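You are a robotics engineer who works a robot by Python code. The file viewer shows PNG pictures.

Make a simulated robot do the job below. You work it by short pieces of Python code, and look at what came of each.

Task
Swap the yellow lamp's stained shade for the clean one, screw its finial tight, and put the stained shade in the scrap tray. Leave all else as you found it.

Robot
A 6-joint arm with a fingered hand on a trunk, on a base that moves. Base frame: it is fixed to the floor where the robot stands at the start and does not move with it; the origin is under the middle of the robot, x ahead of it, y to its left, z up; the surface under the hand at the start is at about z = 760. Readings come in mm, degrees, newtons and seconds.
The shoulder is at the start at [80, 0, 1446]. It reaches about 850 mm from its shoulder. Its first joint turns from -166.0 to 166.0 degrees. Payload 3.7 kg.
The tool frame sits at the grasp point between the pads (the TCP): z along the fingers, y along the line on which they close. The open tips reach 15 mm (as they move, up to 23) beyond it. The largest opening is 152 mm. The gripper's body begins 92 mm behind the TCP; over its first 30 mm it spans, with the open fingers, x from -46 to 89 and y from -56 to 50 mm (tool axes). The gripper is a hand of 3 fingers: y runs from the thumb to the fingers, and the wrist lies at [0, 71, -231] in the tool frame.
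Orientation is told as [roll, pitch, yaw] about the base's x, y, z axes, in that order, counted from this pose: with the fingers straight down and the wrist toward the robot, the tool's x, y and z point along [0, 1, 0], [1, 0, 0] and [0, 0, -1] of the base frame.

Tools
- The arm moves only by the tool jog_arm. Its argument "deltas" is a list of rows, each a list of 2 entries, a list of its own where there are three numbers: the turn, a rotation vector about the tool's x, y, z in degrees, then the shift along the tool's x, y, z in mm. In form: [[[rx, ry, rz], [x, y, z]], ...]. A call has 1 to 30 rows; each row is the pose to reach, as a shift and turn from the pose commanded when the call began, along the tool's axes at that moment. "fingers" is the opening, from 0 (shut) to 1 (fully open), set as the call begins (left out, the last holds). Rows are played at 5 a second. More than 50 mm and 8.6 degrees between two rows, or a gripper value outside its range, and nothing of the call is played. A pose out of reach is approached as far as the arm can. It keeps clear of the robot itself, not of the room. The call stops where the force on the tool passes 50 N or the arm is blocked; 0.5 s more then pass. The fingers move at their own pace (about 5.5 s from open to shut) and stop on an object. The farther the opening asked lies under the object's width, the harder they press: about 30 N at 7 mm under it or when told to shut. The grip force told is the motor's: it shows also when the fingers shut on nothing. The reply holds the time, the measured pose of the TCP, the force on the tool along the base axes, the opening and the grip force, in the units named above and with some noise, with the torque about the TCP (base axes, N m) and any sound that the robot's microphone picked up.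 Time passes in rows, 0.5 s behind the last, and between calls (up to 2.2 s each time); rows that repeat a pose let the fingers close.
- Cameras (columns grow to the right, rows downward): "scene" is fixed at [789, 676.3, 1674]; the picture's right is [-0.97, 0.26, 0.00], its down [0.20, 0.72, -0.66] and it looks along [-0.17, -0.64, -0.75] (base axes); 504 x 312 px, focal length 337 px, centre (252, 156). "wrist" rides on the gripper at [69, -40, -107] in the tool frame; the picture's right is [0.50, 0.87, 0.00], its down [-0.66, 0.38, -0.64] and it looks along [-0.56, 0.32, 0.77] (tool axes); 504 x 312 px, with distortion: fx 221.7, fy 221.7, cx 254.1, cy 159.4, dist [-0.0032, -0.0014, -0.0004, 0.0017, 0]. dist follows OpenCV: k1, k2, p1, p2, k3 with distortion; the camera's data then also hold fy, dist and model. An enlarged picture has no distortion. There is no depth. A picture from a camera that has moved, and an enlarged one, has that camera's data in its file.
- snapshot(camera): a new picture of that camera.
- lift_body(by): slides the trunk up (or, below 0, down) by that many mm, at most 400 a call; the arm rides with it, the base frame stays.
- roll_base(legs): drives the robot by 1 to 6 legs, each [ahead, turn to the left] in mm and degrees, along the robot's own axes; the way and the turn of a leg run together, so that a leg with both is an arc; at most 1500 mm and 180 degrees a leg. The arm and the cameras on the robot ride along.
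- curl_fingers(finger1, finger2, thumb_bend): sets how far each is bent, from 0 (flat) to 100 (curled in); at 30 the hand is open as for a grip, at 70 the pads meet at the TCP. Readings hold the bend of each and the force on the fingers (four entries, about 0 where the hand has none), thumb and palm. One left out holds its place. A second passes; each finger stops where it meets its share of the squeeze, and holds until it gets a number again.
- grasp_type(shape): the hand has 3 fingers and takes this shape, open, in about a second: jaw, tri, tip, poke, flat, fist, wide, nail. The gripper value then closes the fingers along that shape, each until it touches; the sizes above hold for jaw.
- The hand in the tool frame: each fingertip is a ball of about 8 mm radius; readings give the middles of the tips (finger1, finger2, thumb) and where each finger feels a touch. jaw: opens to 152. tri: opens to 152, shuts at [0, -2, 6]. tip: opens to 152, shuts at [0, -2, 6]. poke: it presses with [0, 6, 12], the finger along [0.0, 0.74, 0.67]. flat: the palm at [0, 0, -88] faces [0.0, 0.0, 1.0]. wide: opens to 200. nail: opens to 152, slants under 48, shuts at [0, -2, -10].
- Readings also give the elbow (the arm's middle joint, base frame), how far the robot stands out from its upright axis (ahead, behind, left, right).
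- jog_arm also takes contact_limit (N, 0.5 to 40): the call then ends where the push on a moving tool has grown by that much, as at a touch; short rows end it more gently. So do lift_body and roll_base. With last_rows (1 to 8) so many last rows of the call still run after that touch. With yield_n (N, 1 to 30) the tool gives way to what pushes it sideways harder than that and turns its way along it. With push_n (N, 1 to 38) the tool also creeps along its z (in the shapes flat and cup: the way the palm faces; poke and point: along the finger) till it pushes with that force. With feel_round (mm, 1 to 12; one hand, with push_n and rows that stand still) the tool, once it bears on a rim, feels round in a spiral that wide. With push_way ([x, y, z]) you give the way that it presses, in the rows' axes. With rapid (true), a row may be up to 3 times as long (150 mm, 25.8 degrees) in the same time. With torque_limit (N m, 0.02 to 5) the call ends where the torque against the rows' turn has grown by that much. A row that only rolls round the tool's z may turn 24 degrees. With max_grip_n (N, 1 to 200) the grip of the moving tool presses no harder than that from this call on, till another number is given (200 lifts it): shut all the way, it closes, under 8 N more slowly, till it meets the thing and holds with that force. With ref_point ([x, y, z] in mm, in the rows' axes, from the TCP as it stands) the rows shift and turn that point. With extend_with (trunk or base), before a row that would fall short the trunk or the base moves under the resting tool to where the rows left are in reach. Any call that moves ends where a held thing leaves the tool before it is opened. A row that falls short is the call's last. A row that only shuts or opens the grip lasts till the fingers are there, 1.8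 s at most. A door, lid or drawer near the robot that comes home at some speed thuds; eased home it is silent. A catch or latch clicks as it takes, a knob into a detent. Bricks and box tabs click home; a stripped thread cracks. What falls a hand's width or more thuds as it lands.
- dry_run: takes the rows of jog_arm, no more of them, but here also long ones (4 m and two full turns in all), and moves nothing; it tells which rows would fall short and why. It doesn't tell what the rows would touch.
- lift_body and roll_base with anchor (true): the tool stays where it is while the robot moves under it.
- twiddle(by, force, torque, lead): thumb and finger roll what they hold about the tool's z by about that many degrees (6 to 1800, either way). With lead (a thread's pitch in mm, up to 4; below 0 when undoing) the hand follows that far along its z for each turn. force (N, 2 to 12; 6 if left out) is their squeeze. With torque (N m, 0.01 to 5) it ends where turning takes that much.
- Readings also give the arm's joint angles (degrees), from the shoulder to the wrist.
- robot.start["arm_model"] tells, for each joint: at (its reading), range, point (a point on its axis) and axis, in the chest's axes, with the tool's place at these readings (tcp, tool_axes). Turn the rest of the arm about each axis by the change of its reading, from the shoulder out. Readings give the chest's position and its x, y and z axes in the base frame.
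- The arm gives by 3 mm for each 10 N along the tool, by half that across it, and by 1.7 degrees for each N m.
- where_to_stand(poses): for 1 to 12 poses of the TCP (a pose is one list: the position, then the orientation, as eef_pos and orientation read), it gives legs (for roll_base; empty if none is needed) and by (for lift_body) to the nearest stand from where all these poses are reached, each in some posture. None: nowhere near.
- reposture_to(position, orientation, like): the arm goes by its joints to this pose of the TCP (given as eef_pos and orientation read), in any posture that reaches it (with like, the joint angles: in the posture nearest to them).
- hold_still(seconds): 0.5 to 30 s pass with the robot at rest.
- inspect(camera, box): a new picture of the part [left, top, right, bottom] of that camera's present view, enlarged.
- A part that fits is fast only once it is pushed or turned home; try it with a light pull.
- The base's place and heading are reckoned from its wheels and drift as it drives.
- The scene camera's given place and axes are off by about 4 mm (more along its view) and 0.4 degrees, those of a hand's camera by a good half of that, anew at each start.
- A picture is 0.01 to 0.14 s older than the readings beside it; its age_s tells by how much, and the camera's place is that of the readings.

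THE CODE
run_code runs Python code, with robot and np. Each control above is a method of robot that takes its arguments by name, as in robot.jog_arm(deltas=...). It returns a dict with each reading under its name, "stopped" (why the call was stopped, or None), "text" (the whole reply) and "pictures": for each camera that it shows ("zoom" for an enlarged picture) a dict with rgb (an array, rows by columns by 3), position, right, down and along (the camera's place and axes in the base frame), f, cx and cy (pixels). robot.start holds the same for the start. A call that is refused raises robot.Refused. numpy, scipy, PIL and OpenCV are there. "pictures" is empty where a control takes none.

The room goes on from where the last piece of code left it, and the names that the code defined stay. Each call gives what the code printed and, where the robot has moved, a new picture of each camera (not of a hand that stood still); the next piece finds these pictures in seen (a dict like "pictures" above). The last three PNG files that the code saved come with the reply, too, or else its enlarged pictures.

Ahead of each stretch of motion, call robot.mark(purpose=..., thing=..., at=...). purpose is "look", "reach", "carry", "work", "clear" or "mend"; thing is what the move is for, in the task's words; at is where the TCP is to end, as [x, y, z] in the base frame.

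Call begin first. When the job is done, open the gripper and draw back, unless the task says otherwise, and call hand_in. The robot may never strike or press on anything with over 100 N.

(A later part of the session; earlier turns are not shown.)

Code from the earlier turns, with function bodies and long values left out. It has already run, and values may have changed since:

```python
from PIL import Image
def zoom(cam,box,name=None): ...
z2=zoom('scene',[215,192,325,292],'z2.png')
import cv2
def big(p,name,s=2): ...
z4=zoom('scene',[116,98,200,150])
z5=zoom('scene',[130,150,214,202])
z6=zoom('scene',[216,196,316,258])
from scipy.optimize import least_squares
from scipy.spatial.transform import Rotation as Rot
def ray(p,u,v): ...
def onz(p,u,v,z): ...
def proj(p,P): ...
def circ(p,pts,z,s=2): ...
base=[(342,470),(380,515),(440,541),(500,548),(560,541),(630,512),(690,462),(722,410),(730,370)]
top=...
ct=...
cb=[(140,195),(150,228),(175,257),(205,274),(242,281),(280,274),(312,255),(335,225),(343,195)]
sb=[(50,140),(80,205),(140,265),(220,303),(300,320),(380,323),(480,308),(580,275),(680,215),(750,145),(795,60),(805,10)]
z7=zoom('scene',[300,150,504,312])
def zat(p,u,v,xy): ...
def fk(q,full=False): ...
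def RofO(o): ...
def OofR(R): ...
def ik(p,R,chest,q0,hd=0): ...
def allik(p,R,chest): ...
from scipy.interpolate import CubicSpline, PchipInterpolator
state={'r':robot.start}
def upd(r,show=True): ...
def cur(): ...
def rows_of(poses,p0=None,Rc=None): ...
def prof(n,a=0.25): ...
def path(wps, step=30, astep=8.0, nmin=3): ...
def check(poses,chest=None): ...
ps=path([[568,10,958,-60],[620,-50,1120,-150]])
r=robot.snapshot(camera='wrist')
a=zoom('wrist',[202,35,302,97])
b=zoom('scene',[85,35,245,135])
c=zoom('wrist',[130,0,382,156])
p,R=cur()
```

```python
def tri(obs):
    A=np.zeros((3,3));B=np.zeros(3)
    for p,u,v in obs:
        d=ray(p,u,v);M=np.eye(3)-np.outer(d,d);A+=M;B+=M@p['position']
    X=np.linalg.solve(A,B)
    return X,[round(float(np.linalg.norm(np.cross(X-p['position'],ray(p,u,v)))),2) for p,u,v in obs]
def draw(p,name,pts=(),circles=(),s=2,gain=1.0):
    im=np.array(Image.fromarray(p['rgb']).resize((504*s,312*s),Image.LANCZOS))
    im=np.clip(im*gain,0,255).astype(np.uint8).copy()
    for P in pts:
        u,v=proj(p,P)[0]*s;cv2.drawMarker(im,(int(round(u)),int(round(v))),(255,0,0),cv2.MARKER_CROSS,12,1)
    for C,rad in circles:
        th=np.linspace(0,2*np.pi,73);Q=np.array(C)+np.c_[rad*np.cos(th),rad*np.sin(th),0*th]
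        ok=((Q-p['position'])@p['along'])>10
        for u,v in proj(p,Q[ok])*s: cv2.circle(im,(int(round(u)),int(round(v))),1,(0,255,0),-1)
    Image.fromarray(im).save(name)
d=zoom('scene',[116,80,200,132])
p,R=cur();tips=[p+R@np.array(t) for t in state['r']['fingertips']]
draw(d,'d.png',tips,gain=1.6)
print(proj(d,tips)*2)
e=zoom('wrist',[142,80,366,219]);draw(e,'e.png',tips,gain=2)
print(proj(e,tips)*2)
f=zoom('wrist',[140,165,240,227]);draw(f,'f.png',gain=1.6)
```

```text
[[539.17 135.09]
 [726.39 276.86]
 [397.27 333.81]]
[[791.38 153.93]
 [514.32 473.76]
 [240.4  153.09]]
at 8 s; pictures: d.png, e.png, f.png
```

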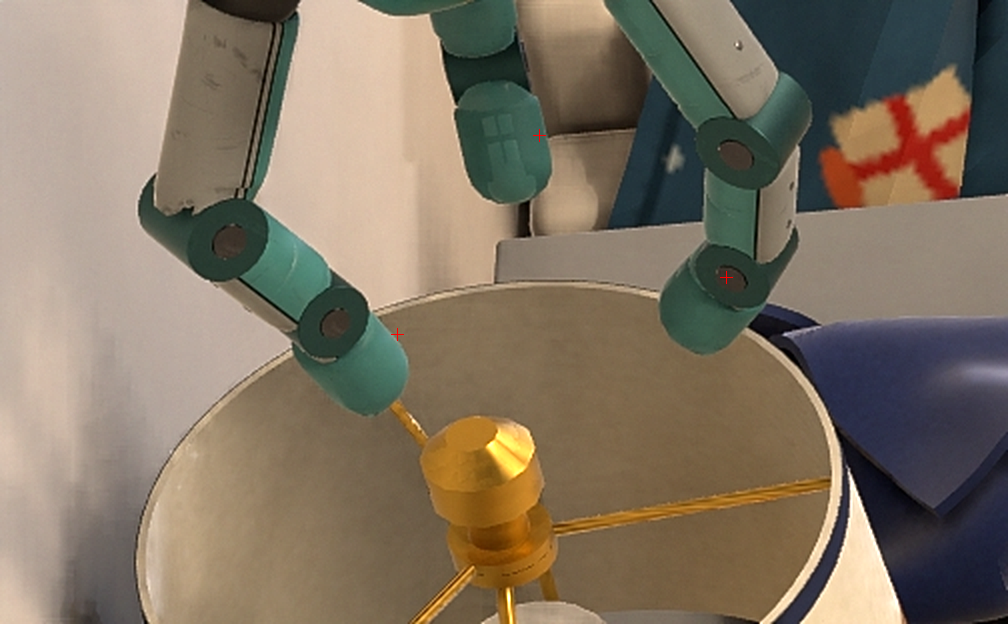

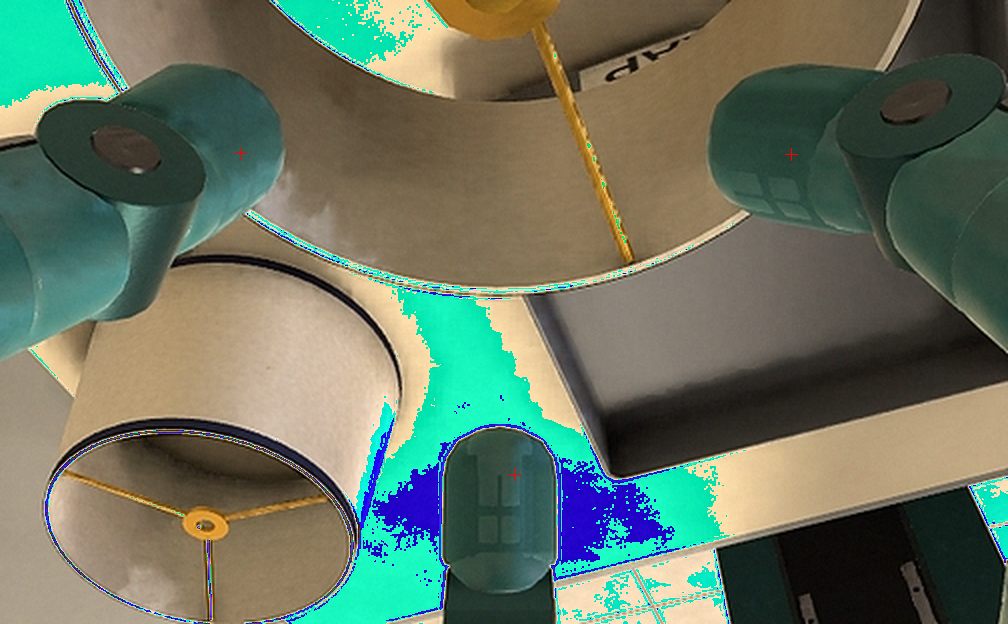

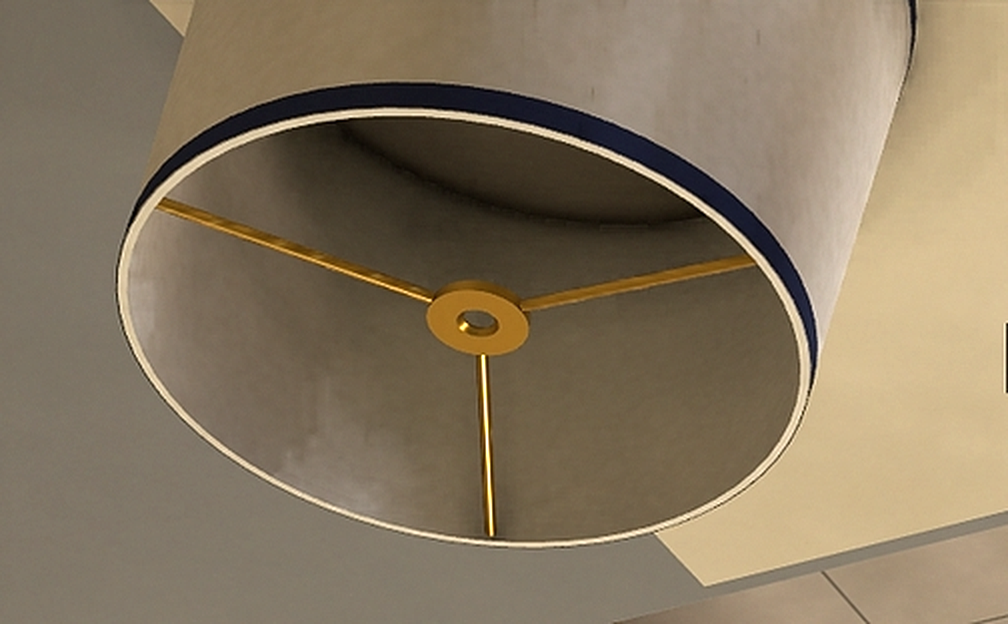

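```python
def draw(p,name,pts=(),circles=(),s=2,gain=1.0):
    im=np.array(Image.fromarray(p['rgb']).resize((504*s,312*s),Image.LANCZOS)).astype(float)
    im=np.clip(im*gain,0,255).astype(np.uint8).copy()
    for P in pts:
        u,v=proj(p,P)[0]*s;cv2.drawMarker(im,(int(round(u)),int(round(v))),(255,0,0),cv2.MARKER_CROSS,12,1)
    for C,rad in circles:
        th=np.linspace(0,2*np.pi,73);Q=np.array(C)+np.c_[rad*np.cos(th),rad*np.sin(th),0*th]
        ok=((Q-p['position'])@p['along'])>10
        for u,v in proj(p,Q[ok])*s: cv2.circle(im,(int(round(u)),int(round(v))),1,(0,255,0),-1)
    Image.fromarray(im).save(name)
def corr(p,c):
    M=np.c_[p['right'],p['down'],p['along']];M2=M@Rot.from_rotvec(np.radians(c[3:])).as_matrix()
    q=dict(p);q['position']=np.array(p['position'])+M@c[:3];q['right'],q['down'],q['along']=M2.T;return q
def rp(p,X,uv,s=2): return proj(p,X)[0]*s-np.array(uv)
def rc(p,C,rad,pts,s=2):
    return np.array([np.linalg.norm(onz(p,u/s,v/s,C[2])[:2]-C[:2])-rad for u,v in pts])
PA,PC,PD,PE,PF=a,c,d,e,f; tipsB=tips
rimw=[(81,0),(73,100),(81,210),(104,310),(148,402),(268,516),(380,567),(480,584),(600,567),(712,512),(838,380),(884,260),(901,140),(888,10)]
rimc=[(117,282),(140,222),(200,164),(290,122),(400,107),(500,115),(600,145),(700,200),(775,275),(812,370),(790,450),(720,510),(630,541),(540,548),(430,536),(320,500),(220,440),(150,368)]
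def res(x):
    cs,cw=x[:6],x[6:12];L=x[12:14];zf,zr=x[14:16];C=x[16:18];zh,zc=x[18:20];Rt,Rb,zt,Rl=x[20:24];M=np.r_[x[24:26],zt]
    S=lambda p:corr(p,cs);W=lambda p:corr(p,cw)
    o=[cs[:3]/[5,5,8],cs[3:]/0.45,cw[:3]/[2.2,2.2,3],cw[3:]/0.25,[(zt-760)/4]]
    for T,uv in zip(tipsB,[(508,170),(697,316),(371,378)]): o.append(rp(S(PD),T,uv)/4)
    for T,uv in zip(tipsB,[(772,147),(500,474),(223,140)]): o.append(rp(W(PE),T,uv)/[3,6])
    o+=[rp(S(z4),np.r_[L,zf],(472.5,217))/1.5,rp(W(PA),np.r_[L,zf],(499,401))/3]
    o+=[rp(S(z6),np.r_[C,zh],(523,337))/1.5,rp(W(PF),np.r_[C,zh],(478,322))/2]
    o+=[rp(S(z7),M,(480,476))/1.5,rp(W(PF),M,(704,586))/3]
    o+=[rc(S(z4),np.r_[L,zr],Rt,top)/1.2,rc(W(PC),np.r_[L,zr],Rt,rimw)/.7,rc(S(z6),np.r_[C,zc],Rt,ct)/1,rc(W(PF),np.r_[C,zc],Rt,rimc)/1]
    o+=[rc(S(z5),np.r_[L,zt],Rl,base)/.7,rc(S(z2),np.r_[C,zt],Rb,cb,1)/1,rc(S(z5),np.r_[L,zr-(zc-zt)],Rb,sb)/.7]
    return np.concatenate(o)
x0=np.r_[np.zeros(12),858,-58,1060,1038,630,258,875,884,80,95,760,56,383,403]
sol=least_squares(res,x0);x=sol.x;sd=np.sqrt(np.diag(np.linalg.inv(sol.jac.T@sol.jac)))
print(x[:6],x[6:12]);print(x[12:]);print(sd[12:]);print(sol.fun[:37],np.std(sol.fun))
CS,CW=x[:6],x[6:12]
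S=lambda p:corr(p,CS);W=lambda p:corr(p,CW)
L=x[12:14]
for n,uv in dict(top=(473,217),headtop=(478,238),headbot=(486,270),neckbot=(498,314),hubtop=(500,320)).items():
    print(n,zat(S(z4),uv[0]/2,uv[1]/2,L))
print(circ(W(PA),[(326,350),(358,261),(433,201),(523,188),(607,222),(664,302),(672,395),(640,478),(567,531),(478,541),(398,511),(341,441)],x[14]-6))
```

```text
[ 4.82 -8.04 -3.23 -0.03  0.11  0.  ] [ 3.04  0.76 -0.03 -0.19 -0.25 -0.05]
[ 855.57  -57.88 1064.18 1042.5   624.2   256.63  880.79  888.88   79.9
   95.71  764.94   55.18  376.92  399.4 ]
[0.38 0.36 0.69 0.7  1.53 1.79 1.55 1.47 0.4  0.57 2.01 0.56 2.97 2.94]
[ 0.96 -1.61 -0.4  -0.06  0.25  0.01  1.38  0.35 -0.01 -0.75 -0.98 -0.19
  1.23  1.21  0.4   0.48 -0.4  -0.15 -1.58  0.15 -0.4   0.08 -1.36 -0.62
  0.63 -0.58  0.85 -0.95  0.87  0.86 -0.01  1.69  0.45 -0.06  0.52  0.5
 -0.23] 0.7990978086983496
top (array([ 855.23,  -57.92, 1064.33]), np.float64(960.091328232338))
headtop (array([ 855.44,  -57.9 , 1058.01]), np.float64(964.1689401923381))
headbot (array([ 855.68,  -57.87, 1048.22]), np.float64(970.5279093959655))
neckbot (array([ 855.8 ,  -57.86, 1034.44]), np.float64(979.5804729651344))
hubtop (array([ 855.74,  -57.87, 1032.51]), np.float64(980.8567729576991))
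(array([855.43, -58.1 ,  13.  ]), np.float64(0.14676319134610338))
at 8 s; pictures: none, as the robot has not moved
```

```python
robot.mark(purpose='reach',thing='finial',at=[855.5,-58,1059])
ps=path([[853,-57,1088,-150],[855.5,-58,1059,-150]],step=18)
r=upd(robot.jog_arm(deltas=rows_of(ps),fingers=0.28))
g=zoom('wrist',[184,80,324,167]);h=zoom('scene',[116,92,200,144])
p,R=cur();tips=[p+R@np.array(t) for t in state['r']['fingertips']]
cs=[([*L,1064.2],6),([*L,1058],13),([*L,1048],13)]
draw(W(g),'g.png',tips,cs,gain=1.7);draw(S(h),'h.png',tips,cs,gain=1.5)
```

```text
{'stopped': None, 'clock': 9.9, 'eef_pos': [853.9, -57.9, 1059.0], 'orientation': [0.2, 0.2, -150.2], 'ft_force': [0.3, -0.2, -0.2], 'wrist_torque': [-0.02, 0.02, 0.03], 'opening': 41.6, 'gripper_force': 0.0, 'finger forces': [0.1, 0.0, 0.0, 0.1, 0.1, 0.0], 'fingertips': [[24.9, 15.3, 6.0], [-25.1, 15.3, 5.9], [0.2, -29.2, 6.5]], 'joint angles': [10.8, 42.2, 0.0, 71.8, 24.9, -82.0, 143.2], 'chest position': [212.8, 1.4, 1445.2]}
["joints allow a turn about the tool's z of: [20.0, -70.0]"]
at 10 s; pictures: scene, wrist, g.png, h.png
```

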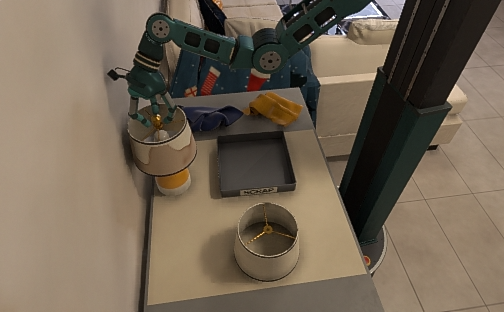

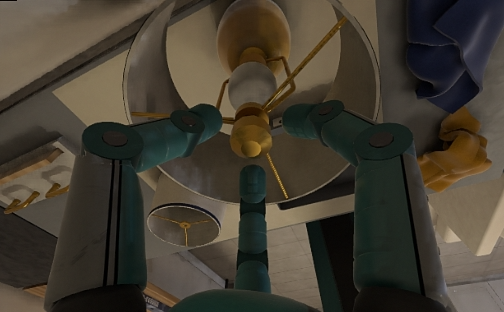

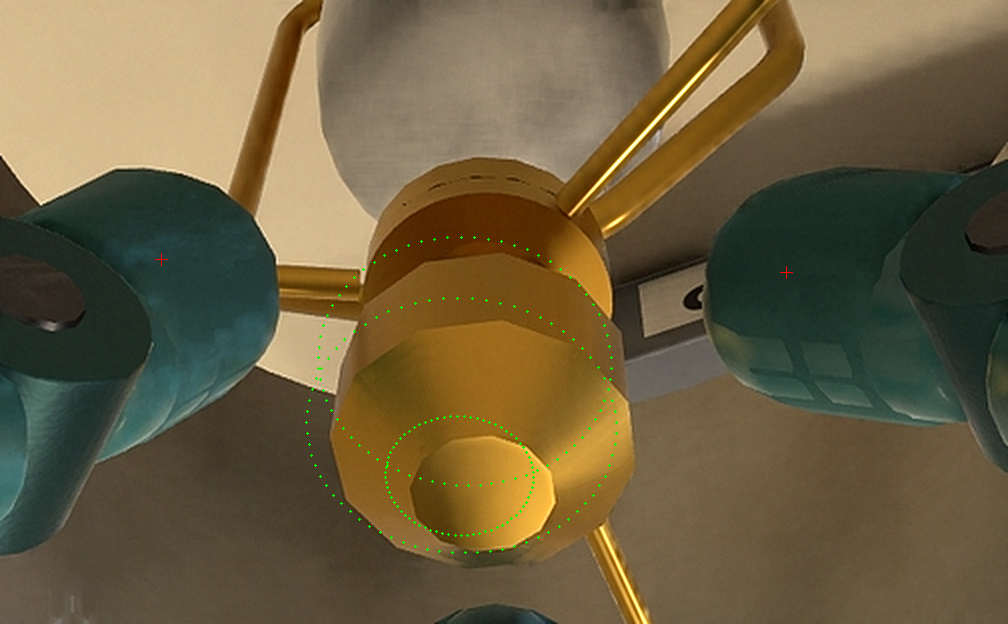

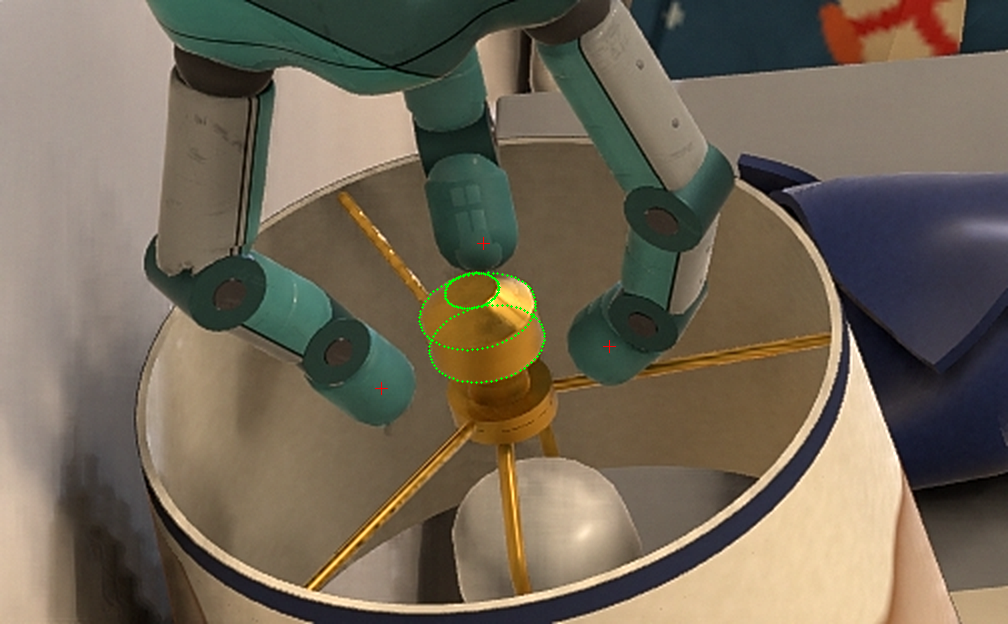

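```python
X,er=tri([(W(g),483/2,494/2),(S(h),472/2,290/2)]);print(X,er,R.T@(X-p))
hp=[(331,436),(355,376),(420,331),(503,320),(580,345),(629,401),(634,467),(598,528),(531,564),(455,566),(391,545),(345,497)]
for z in (1056,1058,1060): print(z,circ(W(g),hp,z))
print(g['position'],p+R@np.array([69,-40,-107]))
r=robot.snapshot(camera='wrist');print(r.keys())
```

```text
[ 854.54  -58.51 1064.42] [1.16, 1.16] [ 0.86 -0.27 -5.42]
1056 (array([851.74, -57.79,  13.26]), np.float64(0.21074658969425464))
1058 (array([852.96, -58.56,  13.02]), np.float64(0.20697640813240525))
1060 (array([854.18, -59.33,  12.79]), np.float64(0.2032062265815977))
[ 922.   -98.5 1167.3] [ 922.39  -97.76 1166.38]
dict_keys(['stopped', 'text', 'taken', 'pictures'])
at 10 s; pictures: none, as the robot has not moved
```

```python
robot.mark(purpose='work',thing='finial',at=[854,-58,1064])
r=upd(robot.twiddle(by=-360,lead=-1.25,force=8))
g2=zoom('wrist',[184,80,324,167]);h2=zoom('scene',[116,92,200,144])
p,R=cur();tips=[p+R@np.array(t) for t in state['r']['fingertips']]
draw(W(g2),'g.png',tips,gain=1.7);draw(S(h2),'h.png',tips,cs,gain=1.5)
```

```text
{'stopped': 'the force on the tool passed its limit at 95 N (the readings are from after the stop); the commanded pose is now the measured one', 'clock': 26.5, 'eef_pos': [854.5, -56.9, 1061.2], 'orientation': [0.6, 1.0, -140.9], 'ft_force': [-0.3, 0.8, 0.7], 'wrist_torque': [0.04, -0.04, -0.02], 'opening': 22.4, 'gripper_force': 14.9, 'finger forces': [13.1, 12.4, 0.0, 0.0, 14.7, 0.1], 'fingertips': [[16.1, 9.0, 5.4], [-15.0, 8.5, 5.1], [-0.1, -17.7, 6.1]], 'joint angles': [11.8, 43.1, 0.0, 70.2, 30.3, -84.8, 134.0], 'chest position': [212.4, 0.7, 1445.3]}
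['touch: [[10.5, 5.6, 5.4], [-10.6, 5.2, 5.4], [-0.1, -13.2, 6.0]]', 'stops so far: 1, the hardest at 95 N', 'fingers rolled: -54.0', 'strokes: 3']
at 27 s; hardest force stop 95 N; pictures: scene, wrist, g.png, h.png
```

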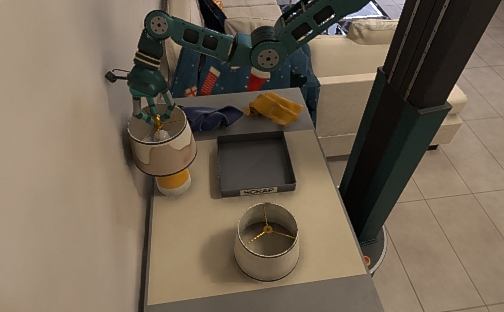

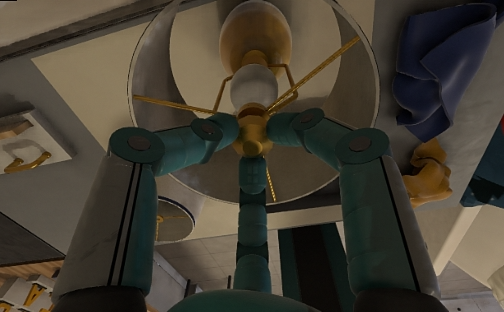

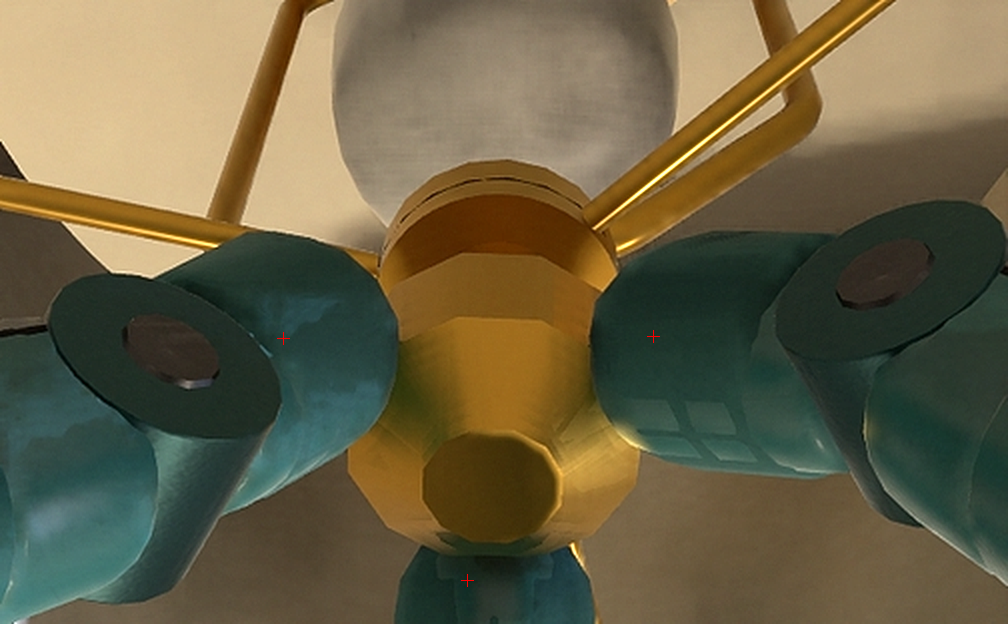

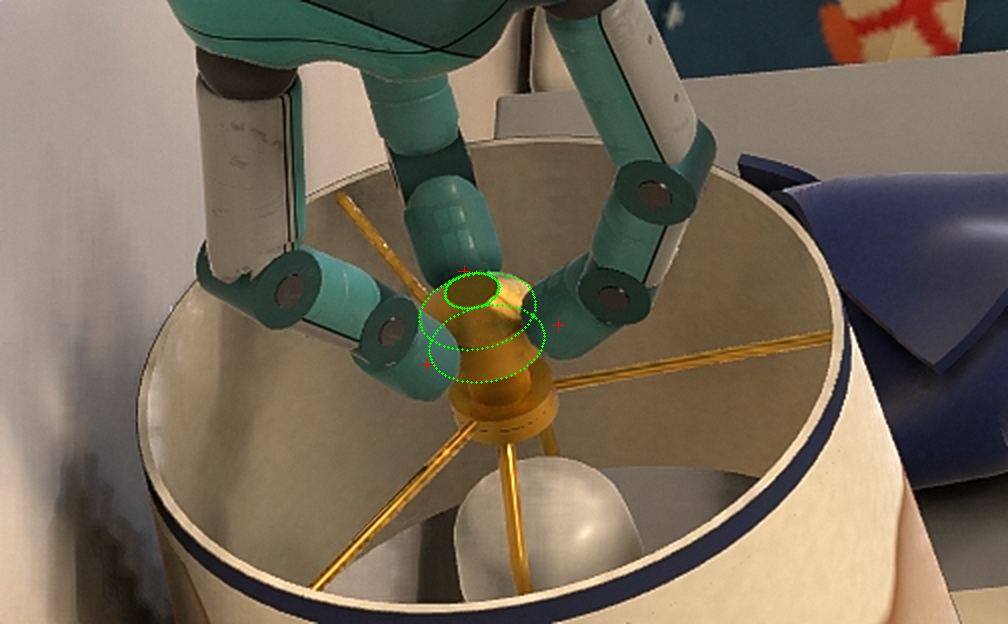

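```python
print(state['r']['text'])
k1=zoom('scene',[76,46,176,108]);draw(S(k1),'k1.png',[p+R@np.array([69,-40,-107])],gain=1.5)
k2=zoom('wrist',[0,0,252,156]);draw(W(k2),'k2.png',gain=1.7)
k3=zoom('scene',[60,156,312,312]);draw(S(k3),'k3.png',gain=1.7)
```

```text
clock: 26.5
eef_pos: [854.5, -56.9, 1061.2]
orientation: [0.6, 1.0, -140.9]
ft_force: [-0.3, 0.8, 0.7]
wrist_torque: [0.04, -0.04, -0.02]
opening: 22.4
gripper_force: 14.9
shape: tip
bend: [65.0, 65.0, 64.0]
finger forces: [13.1, 12.4, 0.0, 0.0, 14.7, 0.1]
fingertips: [[16.1, 9.0, 5.4], [-15.0, 8.5, 5.1], [-0.1, -17.7, 6.1]]
touch: [[10.5, 5.6, 5.4], [-10.6, 5.2, 5.4], [-0.1, -13.2, 6.0]]
joint angles: [11.8, 43.1, 0.0, 70.2, 30.3, -84.8, 134.0]
elbow: [543.5, -50.4, 1221.5]
trunk travel left (down, up): [-806.0, 34.0]
robot x, y, heading: [211.1, 0.3, -0.1]
stands out: [744.0, 268.0, 304.0, 304.0]
chest position: [212.4, 0.7, 1445.3]
chest axes: [[1.0, 0.0033, -0.0004], [-0.0033, 1.0, 0.0], [0.0004, 0.0, 1.0]]
stops so far: 1, the hardest at 95 N
stopped: the force on the tool passed its limit at 95 N (the readings are from after the stop); the commanded pose is now the measured one
fingers rolled: -54.0
strokes: 3
at 27 s; pictures: k1.png, k2.png, k3.png
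```

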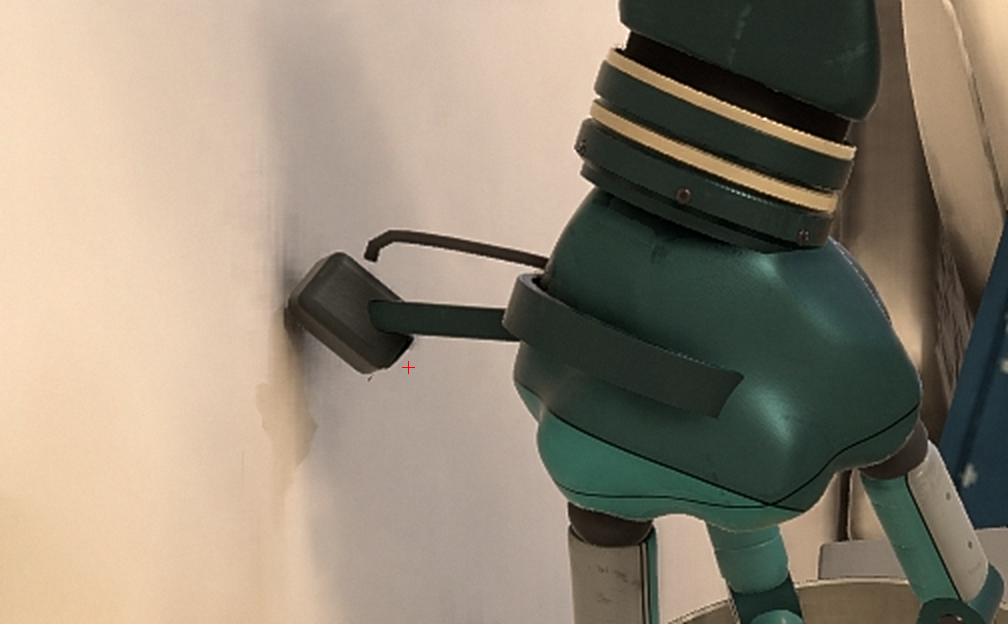

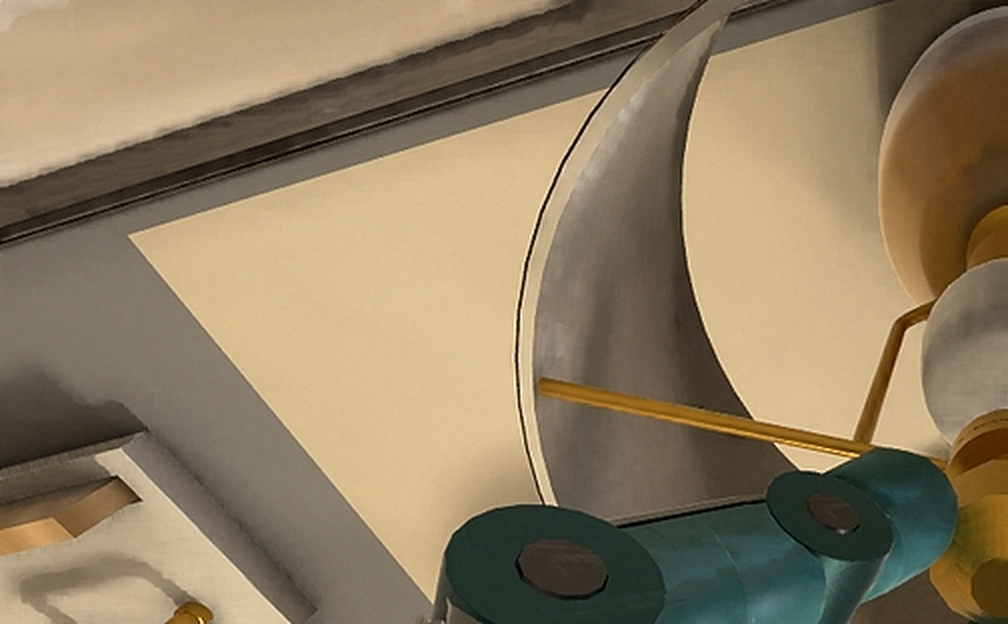

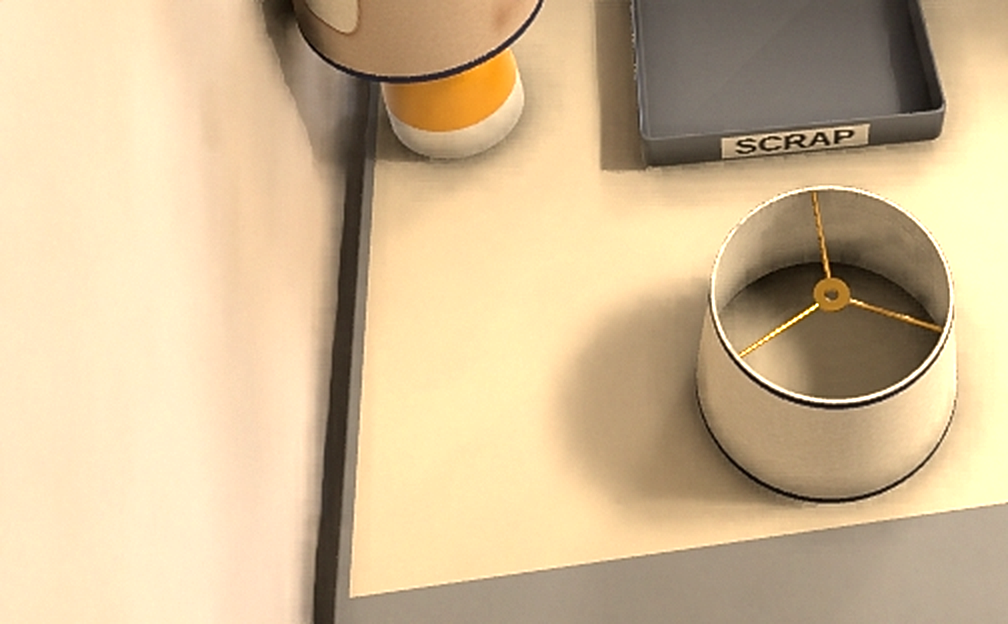

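```python
k4=zoom('wrist',[20,14,104,66]);draw(W(k4),'k4.png',gain=2.5)
print('mat edge',[onz(W(k2),u/2,v/2,765) for u,v in [(129,235),(600,91),(890,1)]])
print('table edge',[onz(W(k2),u/2,v/2,765) for u,v in [(0,245),(650,42)]])
for z in (0,80): print('floor line',[onz(W(k2),u/2,v/2,z) for u,v in [(0,222),(660,7)]])
print('scene table edge',[onz(S(k3),u/2,v/2,765) for u,v in [(335,620),(364,170)]])
print('scene mat edge',[onz(S(k3),u/2,v/2,765) for u,v in [(351,597),(374,170)]])
chest=np.array(state['r']['chest position'])
for yaw in (70,80,90,100,113,130,150,165):
    print(yaw,*ik([855,-58,1059],RofO([0,0,yaw]),chest,[0,48,0,66,-30,-85,-130]))
for P in ([855,-58,1030,113],[855,-58,1175,113],[760,-58,1175,113],[720,-58,1160,113],[720,-58,1160,140],[740,120,790,140],[575,-62,880,113],[575,-62,880,135],[624,257,875,150],[624,257,875,170],[760,80,1175,130],[780,100,1175,140]):
    print(P,*ik(P[:3],RofO([0,0,P[3]]),chest,[0,48,0,66,-30,-85,-130]))
```

```text
mat edge [array([968.7 , 321.62, 765.  ]), array([939.17,  90.  , 765.  ]), array([924.02, -31.97, 765.  ])]
table edge [array([986.44, 380.41, 765.  ]), array([945.71,  61.25, 765.  ])]
floor line [array([1118.25, 1234.85,    0.  ]), array([1005.3,  315.1,    0. ])]
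floor line [array([1105.13, 1144.44,   80.  ]), array([999.9 , 287.48,  80.  ])]
scene table edge [array([979.32, 336.91, 765.  ]), array([936.17, -11.58, 765.  ])]
scene mat edge [array([968.44, 325.15, 765.  ]), array([928.31,  -9.45, 765.  ])]
70 [ -0.76  69.27   0.    13.46 -37.31 -97.42 -69.29] 0.061133563283471304
80 [  -1.1    59.25    0.     35.87  -40.   -101.06  -84.77] 2.2811466346831334e-11
90 [ -1.23  54.78   0.    45.52 -40.55 -98.67 -95.74] 1.7578198968217142e-13
100 [  -1.15   51.28    0.     52.94  -39.64  -95.3  -105.86] 2.5107942082466464e-13
113 [  -0.69   47.56    0.     60.66  -36.5   -90.46 -118.51] 3.532523773980719e-13
130 [   0.49   43.82    0.     68.31  -29.42  -84.38 -134.94] 2.661069025478145e-13
150 [   2.66   40.92    0.     74.13  -17.52  -78.89 -154.91] 5.455550892873122e-12
165 [   4.67   39.85    0.     76.27   -6.81  -76.68 -170.47] 2.443818366963179e-13
[855, -58, 1030, 113] [  -0.69   46.62    0.     56.24  -36.59  -86.14 -115.31] 1.8837394845852017e-13
[855, -58, 1175, 113] [  -0.69   55.7     0.     69.81  -37.86 -104.27 -129.01] 2.751233103657294e-13
[760, -58, 1175, 113] [  -0.89   41.7     0.     99.59  -42.05 -115.   -140.16] 14.526004487813003
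[720, -58, 1160, 113] [  -1.03   33.99    0.    109.44  -43.04 -115.   -141.93] 27.429883899122938
[720, -58, 1160, 140] [   2.02   33.14    0.    117.76  -25.9  -115.   -160.72] 0.2485615120235125
[740, 120, 790, 140] [-22.72  32.73   0.    28.5  -47.17 -51.18 -89.88] 7.304543467518213e-12
[575, -62, 880, 113] [  -0.56   -7.34    0.    106.72  -36.75  -83.28 -113.33] 4.3696342479970546e-13
[575, -62, 880, 135] [   3.1   -11.03    0.    110.14  -27.29  -69.45 -135.23] 5.018971801902479e-13
[624, 257, 875, 150] [ -47.17   17.28    0.     75.05  -39.1   -83.61 -101.38] 2.486670864590912e-13
[624, 257, 875, 170] [ -45.71   13.12    0.     81.15  -33.89  -72.31 -120.13] 7.358732873495724e-13
[760, 80, 1175, 130] [ -17.59   42.14    0.     99.    -41.79 -115.   -140.13] 12.376758456101875
[780, 100, 1175, 140] [ -18.47   44.35    0.     96.18  -36.29 -112.19 -144.18] 1.330888110030085e-13
at 27 s; pictures: k4.png
```

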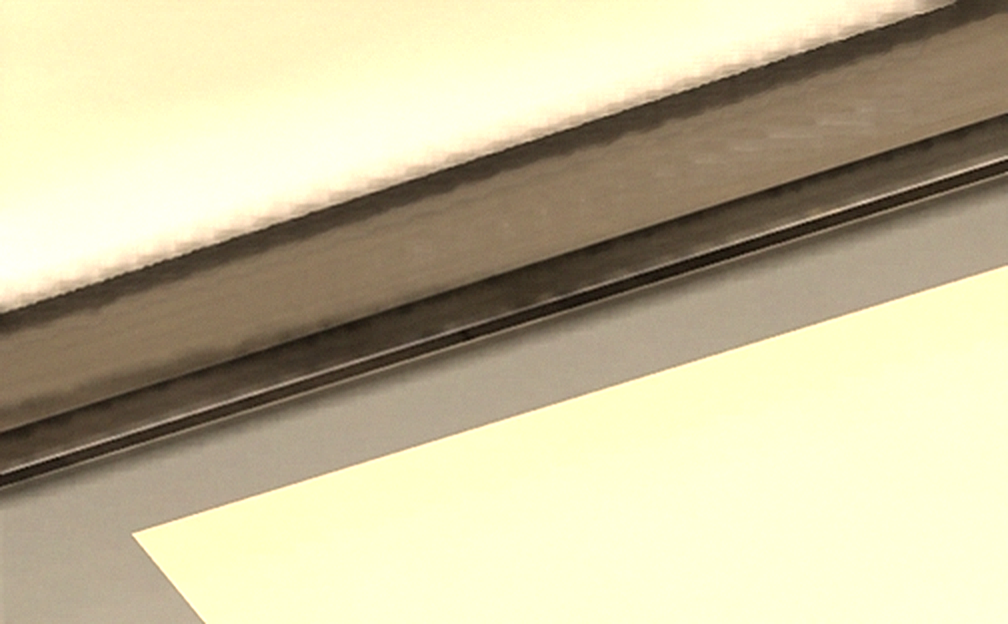

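```python
NW=np.array([np.cos(np.radians(7)),-np.sin(np.radians(7)),0]);DW=957.
def handpts(rt=40,rk=72):
    P=[]
    for az in (30,150,270):
        c_,s_=np.cos(np.radians(az)),np.sin(np.radians(az))
        P+=[([rt*c_,rt*s_,6],10),([rk*c_,rk*s_,-32],16)]
    P+=[([77,-45,-118],24),([0,0,-115],62),([0,30,-180],50),([0,71,-231],50)]
    return P
def clear(p,R,**k):
    dw=dl=1e9
    for t,rad in handpts(**k):
        X=p+R@np.array(t);dw=min(dw,DW-NW@X-rad)
        rr=np.linalg.norm(X[:2]-L)
        d1=np.hypot(max(0,rr-90),max(0,X[2]-1043))-rad
        d2=np.hypot(max(0,rr-13),max(0,X[2]-1065))-rad
        dl=min(dl,d1,d2)
    return round(dw),round(dl)
def ik6(p,j6,q0,qr):
    def res(x):
        q=np.r_[x[0],x[1],0,x[2:],j6];a,b=fk(q)
        return np.r_[a-(p-chest),8*(b[:,2]-[0,0,-1]),0.5*(x[3]-qr[0]),0.5*(x[4]-qr[1])]
    I=[0,1,3,4,5];r=least_squares(res,np.array(q0)[I]);x=r.x
    return np.r_[x[0],x[1],0,x[2:],j6]
qB,_=ik([822,-54,1108],RofO([0,0,-141]),chest,state['r']['joint angles'])
qE,_=ik([835,-56,1108],RofO([0,0,125]),chest,[0,48,0,66,-30,-85,-130])
print(qB,qE)
ss=[0,.25,.5,.75,1]
fP=CubicSpline(ss,[[822,-54,1108],[795,-52,1135],[800,-52,1145],[805,-54,1135],[835,-56,1108]])
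f45=CubicSpline(ss,[qB[4:6],[26,-107],[0,-110],[-28,-107],qE[4:6]])
dense=[];q=qB
for s_ in np.linspace(0,1,81):
    q=ik6(fP(s_),qB[6]+(qE[6]-qB[6])*s_,q,f45(s_));a_,b_=fk(q);dense.append((a_+chest,b_,q))
for P_,R_,q in dense[::5]: print(P_,OofR(R_),q,clear(P_,R_))
ang=[np.degrees(Rot.from_matrix(dense[i][1].T@dense[i+1][1]).magnitude()) for i in range(80)];print(sum(ang))
```

```text
[ 11.8   41.54   0.    84.44  30.12 -96.98 140.82] [  -0.15   44.3     0.     78.65  -32.05  -96.23 -136.15]
[ 822.  -54. 1108.] [  -0.    0. -141.] [ 11.8   41.54   0.    84.44  30.12 -96.98 140.82] (24, 30)
[ 809.77  -53.35 1116.04] [  14.01    0.58 -123.7 ] [  11.01   34.87    0.     98.34   32.61 -101.37  123.51] (62, 45)
[ 801.68  -52.79 1123.25] [  26.69   -4.77 -109.19] [  10.05   29.32    0.    108.24   32.6  -104.54  106.2 ] (103, 51)
[ 797.01  -52.34 1129.55] [ 36.13 -14.06 -97.48] [   9.06   24.89    0.    114.79   30.51 -107.04   88.89] (112, 57)
[ 795.07  -52.01 1134.87] [ 42.07 -25.52 -87.43] [   8.13   21.48    0.    118.88   26.68 -109.06   71.57] (120, 61)
[ 795.12  -51.8  1139.13] [ 44.23 -37.95 -77.31] [   7.32   19.01    0.    121.24   21.43 -110.66   54.26] (123, 58)
[ 796.45  -51.73 1142.26] [ 41.21 -50.31 -64.45] [   6.63   17.41    0.    122.39   15.04 -111.84   36.95] (126, 50)
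[ 798.34  -51.79 1144.19] [ 29.02 -60.94 -43.93] [   6.05   16.58    0.    122.75    7.81 -112.57   19.64] (129, 42)
[ 800.06  -52.01 1144.85] [  2.63 -66.17  -9.98] [   5.52   16.43    0.    122.62    0.04 -112.84    2.33] (133, 39)
[ 801.12  -52.37 1144.19] [-25.78 -62.23  25.85] [   4.95   16.87    0.    122.14   -7.92 -112.65  -14.98] (126, 40)
[ 801.89  -52.85 1142.26] [-40.17 -51.9   48.2 ] [   4.29   17.98    0.    121.17  -15.65 -111.97  -32.29] (121, 47)
[ 803.01  -53.41 1139.13] [-44.24 -39.31  61.58] [   3.54   19.86    0.    119.42  -22.7  -110.81  -49.6 ] (115, 57)
[ 805.07  -54.01 1134.86] [-42.55 -26.43  71.6 ] [   2.71   22.58    0.    116.47  -28.63 -109.18  -66.91] (110, 60)
[ 808.7   -54.61 1129.54] [-36.78 -14.46  81.34] [   1.84   26.27    0.    111.76  -33.   -107.09  -84.22] (100, 57)
[ 814.5   -55.16 1123.24] [-27.27  -4.7   92.79] [   1.01   31.02    0.    104.54  -35.36 -104.47 -101.53] (91, 51)
[ 823.07  -55.64 1116.03] [-14.28   0.87 107.31] [   0.31   37.      0.     93.78  -35.24 -101.09 -118.84] (85, 43)
[ 835.  -56. 1108.] [ -0.   0. 125.] [  -0.15   44.3     0.     78.65  -32.05  -96.23 -136.15] (57, 31)
290.724297422364
at 27 s; pictures: none, as the robot has not moved
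```

```python
from scipy.spatial.transform import Slerp
cum=np.r_[0,np.cumsum(ang)]
sl=Slerp(cum,Rot.from_matrix([d_[1] for d_ in dense]));PP=np.array([d_[0] for d_ in dense])
def at(a_): 
    a_=min(a_,cum[-1]);return np.array([np.interp(a_,cum,PP[:,i]) for i in range(3)]),sl(a_).as_matrix()
p,R=cur();RB=RofO([0,0,-141])
steps=np.r_[4,[8.2]*18];A1=np.cumsum(steps)
ps1=[(p,R)]*4+[(np.array(P_,float),RB) for P_ in ([853.5,-57,1066],[850,-56.6,1076],[843,-56,1088],[833,-55,1099],[822,-54,1108])]+[at(a_) for a_ in A1]
dr=robot.dry_run(deltas=rows_of(ps1));print(dr['text'])
if dr['text'].startswith('every row'):
    robot.mark(purpose='mend',thing='finial',at=[848,-57,1095])
    r=upd(robot.jog_arm(deltas=rows_of(ps1),fingers=0.42))
```

```text
every row is in reach
fingertips at the last pose, as now bent (base frame): [[810.0, -37.0, 1151.0], [808.0, -68.0, 1153.0], [799.0, -54.0, 1127.0]]
{'stopped': None, 'clock': 33.6, 'eef_pos': [800.3, -51.7, 1145.6], 'orientation': [-10.1, -65.5, 6.3], 'ft_force': [-0.8, -0.2, -0.8], 'wrist_torque': [0.03, 0.0, 0.02], 'opening': 63.5, 'gripper_force': 0.0, 'finger forces': [0.0, 0.0, 0.0, 0.1, 0.0, 0.0], 'fingertips': [[35.1, 19.7, 5.4], [-35.3, 19.4, 6.3], [0.7, -40.4, 5.4]], 'joint angles': [5.9, 16.8, 0.0, 122.3, -2.7, -113.1, -5.4], 'chest position': [211.9, 0.8, 1445.3]}
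["joints allow a turn about the tool's z of: [170.0, -160.0]", 'stops so far: 1, the hardest at 95 N']
at 34 s; pictures: scene, wrist
```

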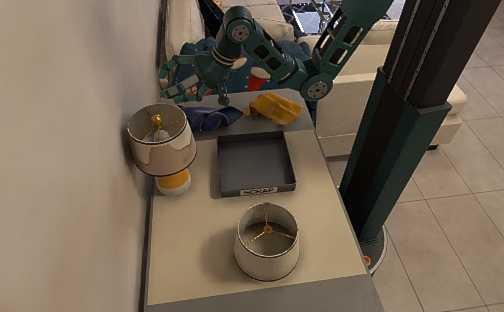

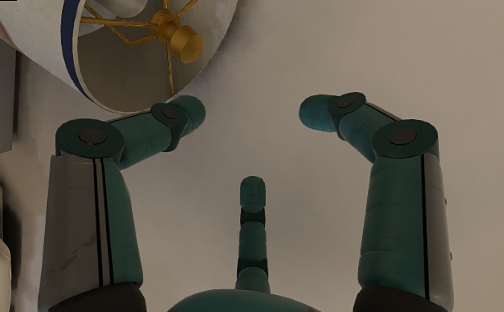

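```python
m1=zoom('wrist',[130,5,230,67]);draw(W(m1),'m1.png',gain=1.7)
A2=np.r_[A1[-1]+4+8.2*np.arange(0,17)];A2=A2[A2<cum[-1]-1]
ps2=[at(a_) for a_ in A2]+[at(cum[-1])]+[(np.array(P_,float),RofO([0,0,125])) for P_ in ([845,-57,1101],[852,-57.5,1094],[854,-58,1090])]
r=upd(robot.jog_arm(deltas=rows_of(ps2,*ps1[-1])))
cmd=ps2[-1]
g3=zoom('wrist',[184,50,324,137]);h3=zoom('scene',[116,85,200,137])
p,R=cur();tips=[p+R@np.array(t) for t in state['r']['fingertips']]
draw(W(g3),'g.png',tips,cs,gain=1.7);draw(S(h3),'h.png',tips,cs,gain=1.5)
```

```text
{'stopped': None, 'clock': 38.3, 'eef_pos': [854.1, -57.7, 1091.4], 'orientation': [-0.1, -0.2, 125.1], 'ft_force': [0.4, -1.0, 0.5], 'wrist_torque': [0.0, 0.01, -0.06], 'opening': 63.5, 'gripper_force': 0.1, 'finger forces': [0.0, 0.1, 0.0, 0.0, 0.1, 0.0], 'fingertips': [[35.1, 19.7, 5.4], [-35.3, 19.4, 6.3], [0.7, -40.4, 5.4]], 'joint angles': [0.5, 46.6, 0.0, 69.8, -31.4, -90.6, -133.2], 'chest position': [211.6, 0.2, 1445.4]}
["joints allow a turn about the tool's z of: [60.0, -40.0]", 'stops so far: 1, the hardest at 95 N']
at 38 s; pictures: scene, wrist, m1.png, g.png, h.png
```

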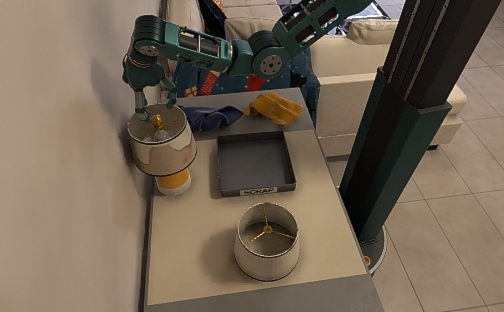

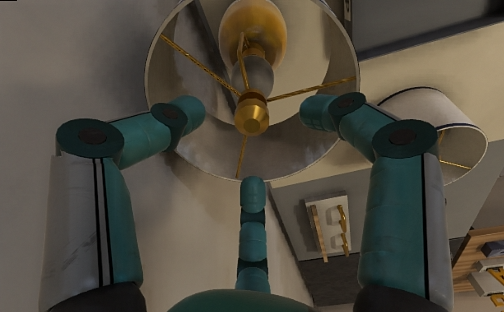

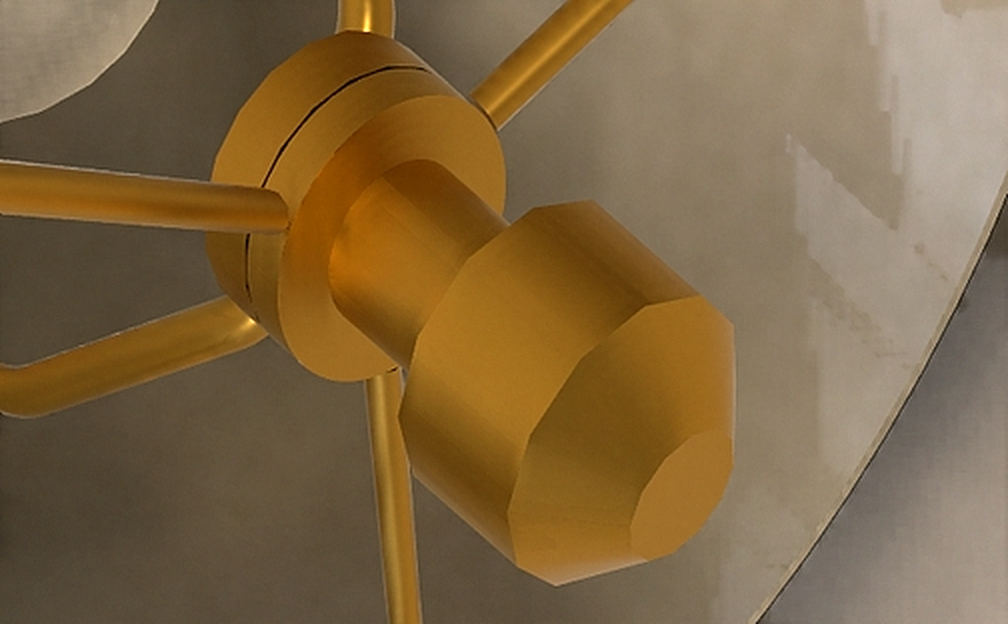

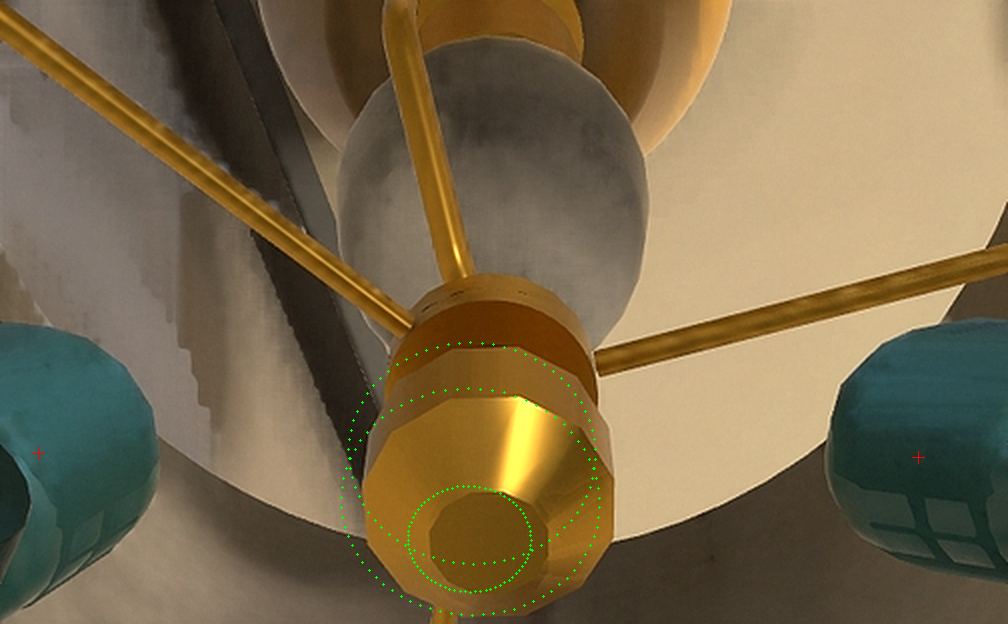

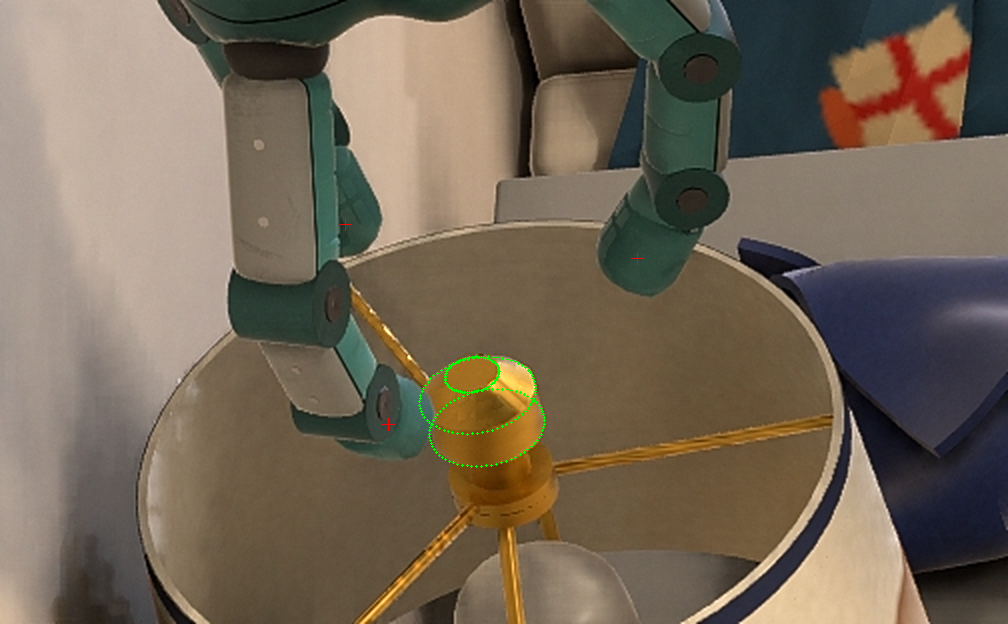

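```python
a30=np.radians(30);t40=np.radians(40)
er_=np.array([np.cos(a30),-np.sin(a30),0]);rt_=np.array([np.sin(a30),np.cos(a30),0]);ez=np.array([0,0,1.])
CT=np.array([1.0,0,0,0,0,0])
def T(p,c=None):
    q=dict(p);q['position']=80*er_-107*ez;q['right']=rt_;q['along']=-np.sin(t40)*er_+np.cos(t40)*ez;q['down']=-np.cos(t40)*er_-np.sin(t40)*ez
    return corr(q,CT if c is None else c)
def ring(p,pts,rad,z0,s=2):
    r=least_squares(lambda C:rc(p,C,rad,pts,s),[0,0,z0]);return r.x,np.abs(r.fun).max()
print('g2 (gripped)',ring(T(g2),[(458,318),(541,318),(347,478),(385,535),(640,478),(606,535)],13,3))
for z in (-2,-3,-4,-5): print(onz(T(g2),492/2,487/2,z))
print('g',ring(T(g),hp,13,1))
hp3=[(441,397),(515,394),(579,429),(612,489),(612,555),(574,602),(398,585),(366,531),(371,462)]
print('g3',ring(T(g3),hp3,13,30))
for z in (25,27,29): print(onz(T(g3),489/2,543/2,z))
print('z',p,R)
```

```text
g2 (gripped) (array([ 2.25, -1.24,  0.85]), np.float64(0.36872554807045255))
[ 0.68 -0.54 -2.  ]
[ 1.34 -0.9  -3.  ]
[ 2.   -1.27 -4.  ]
[ 2.66 -1.64 -5.  ]
g (array([ 0.47, -1.22,  2.74]), np.float64(0.17193181436948812))
g3 (array([-1.35,  0.19, 31.99]), np.float64(0.6696365557219277))
[-0.6  -0.36 25.  ]
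[-1.67  0.22 27.  ]
[-2.73  0.81 29.  ]
z [ 854.1  -57.7 1091.4] [[-0.82 -0.58 -0.  ]
 [-0.57  0.82  0.  ]
 [-0.    0.   -1.  ]]
at 38 s; pictures: none, as the robot has not moved
```

```python
print([ (yw,clear(np.array([855,-57,1060.]),RofO([0,0,yw]),rt=25,rk=62)[0]) for yw in range(60,181,15)])
robot.mark(purpose='reach',thing='finial',at=[855,-56.8,1059.5])
ps=path([[855,-56.8,1059.5,125]],step=14)
r=upd(robot.jog_arm(deltas=rows_of(ps),fingers=0.26))
g4=zoom('wrist',[184,80,324,167]);h4=zoom('scene',[116,92,200,144])
draw(T(g4),'g.png',[],[([0,0,-5.5],6),([0,0,0.5],13)],gain=1.7);draw(S(h4),'h.png',gain=1.5)
```

```text
[(60, 24), (75, 28), (90, 36), (105, 39), (120, 39), (135, 37), (150, 28), (165, 24), (180, 23)]
{'stopped': None, 'clock': 39.5, 'eef_pos': [854.3, -59.0, 1059.9], 'orientation': [-0.1, -0.1, 125.1], 'ft_force': [0.7, 1.1, -0.4], 'wrist_torque': [0.04, 0.02, -0.02], 'opening': 39.1, 'gripper_force': 0.0, 'finger forces': [0.0, 0.0, 0.0, 0.0, 0.1, 0.0], 'fingertips': [[20.7, 12.5, 4.7], [-22.6, 14.0, 4.8], [-0.5, -25.7, 4.7]], 'joint angles': [0.5, 44.9, 0.0, 66.2, -31.5, -86.0, -130.4], 'chest position': [211.8, 0.2, 1445.4]}
["joints allow a turn about the tool's z of: [50.0, -40.0]", 'stops so far: 1, the hardest at 95 N']
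at 39 s; pictures: scene, wrist, g.png, h.png
```

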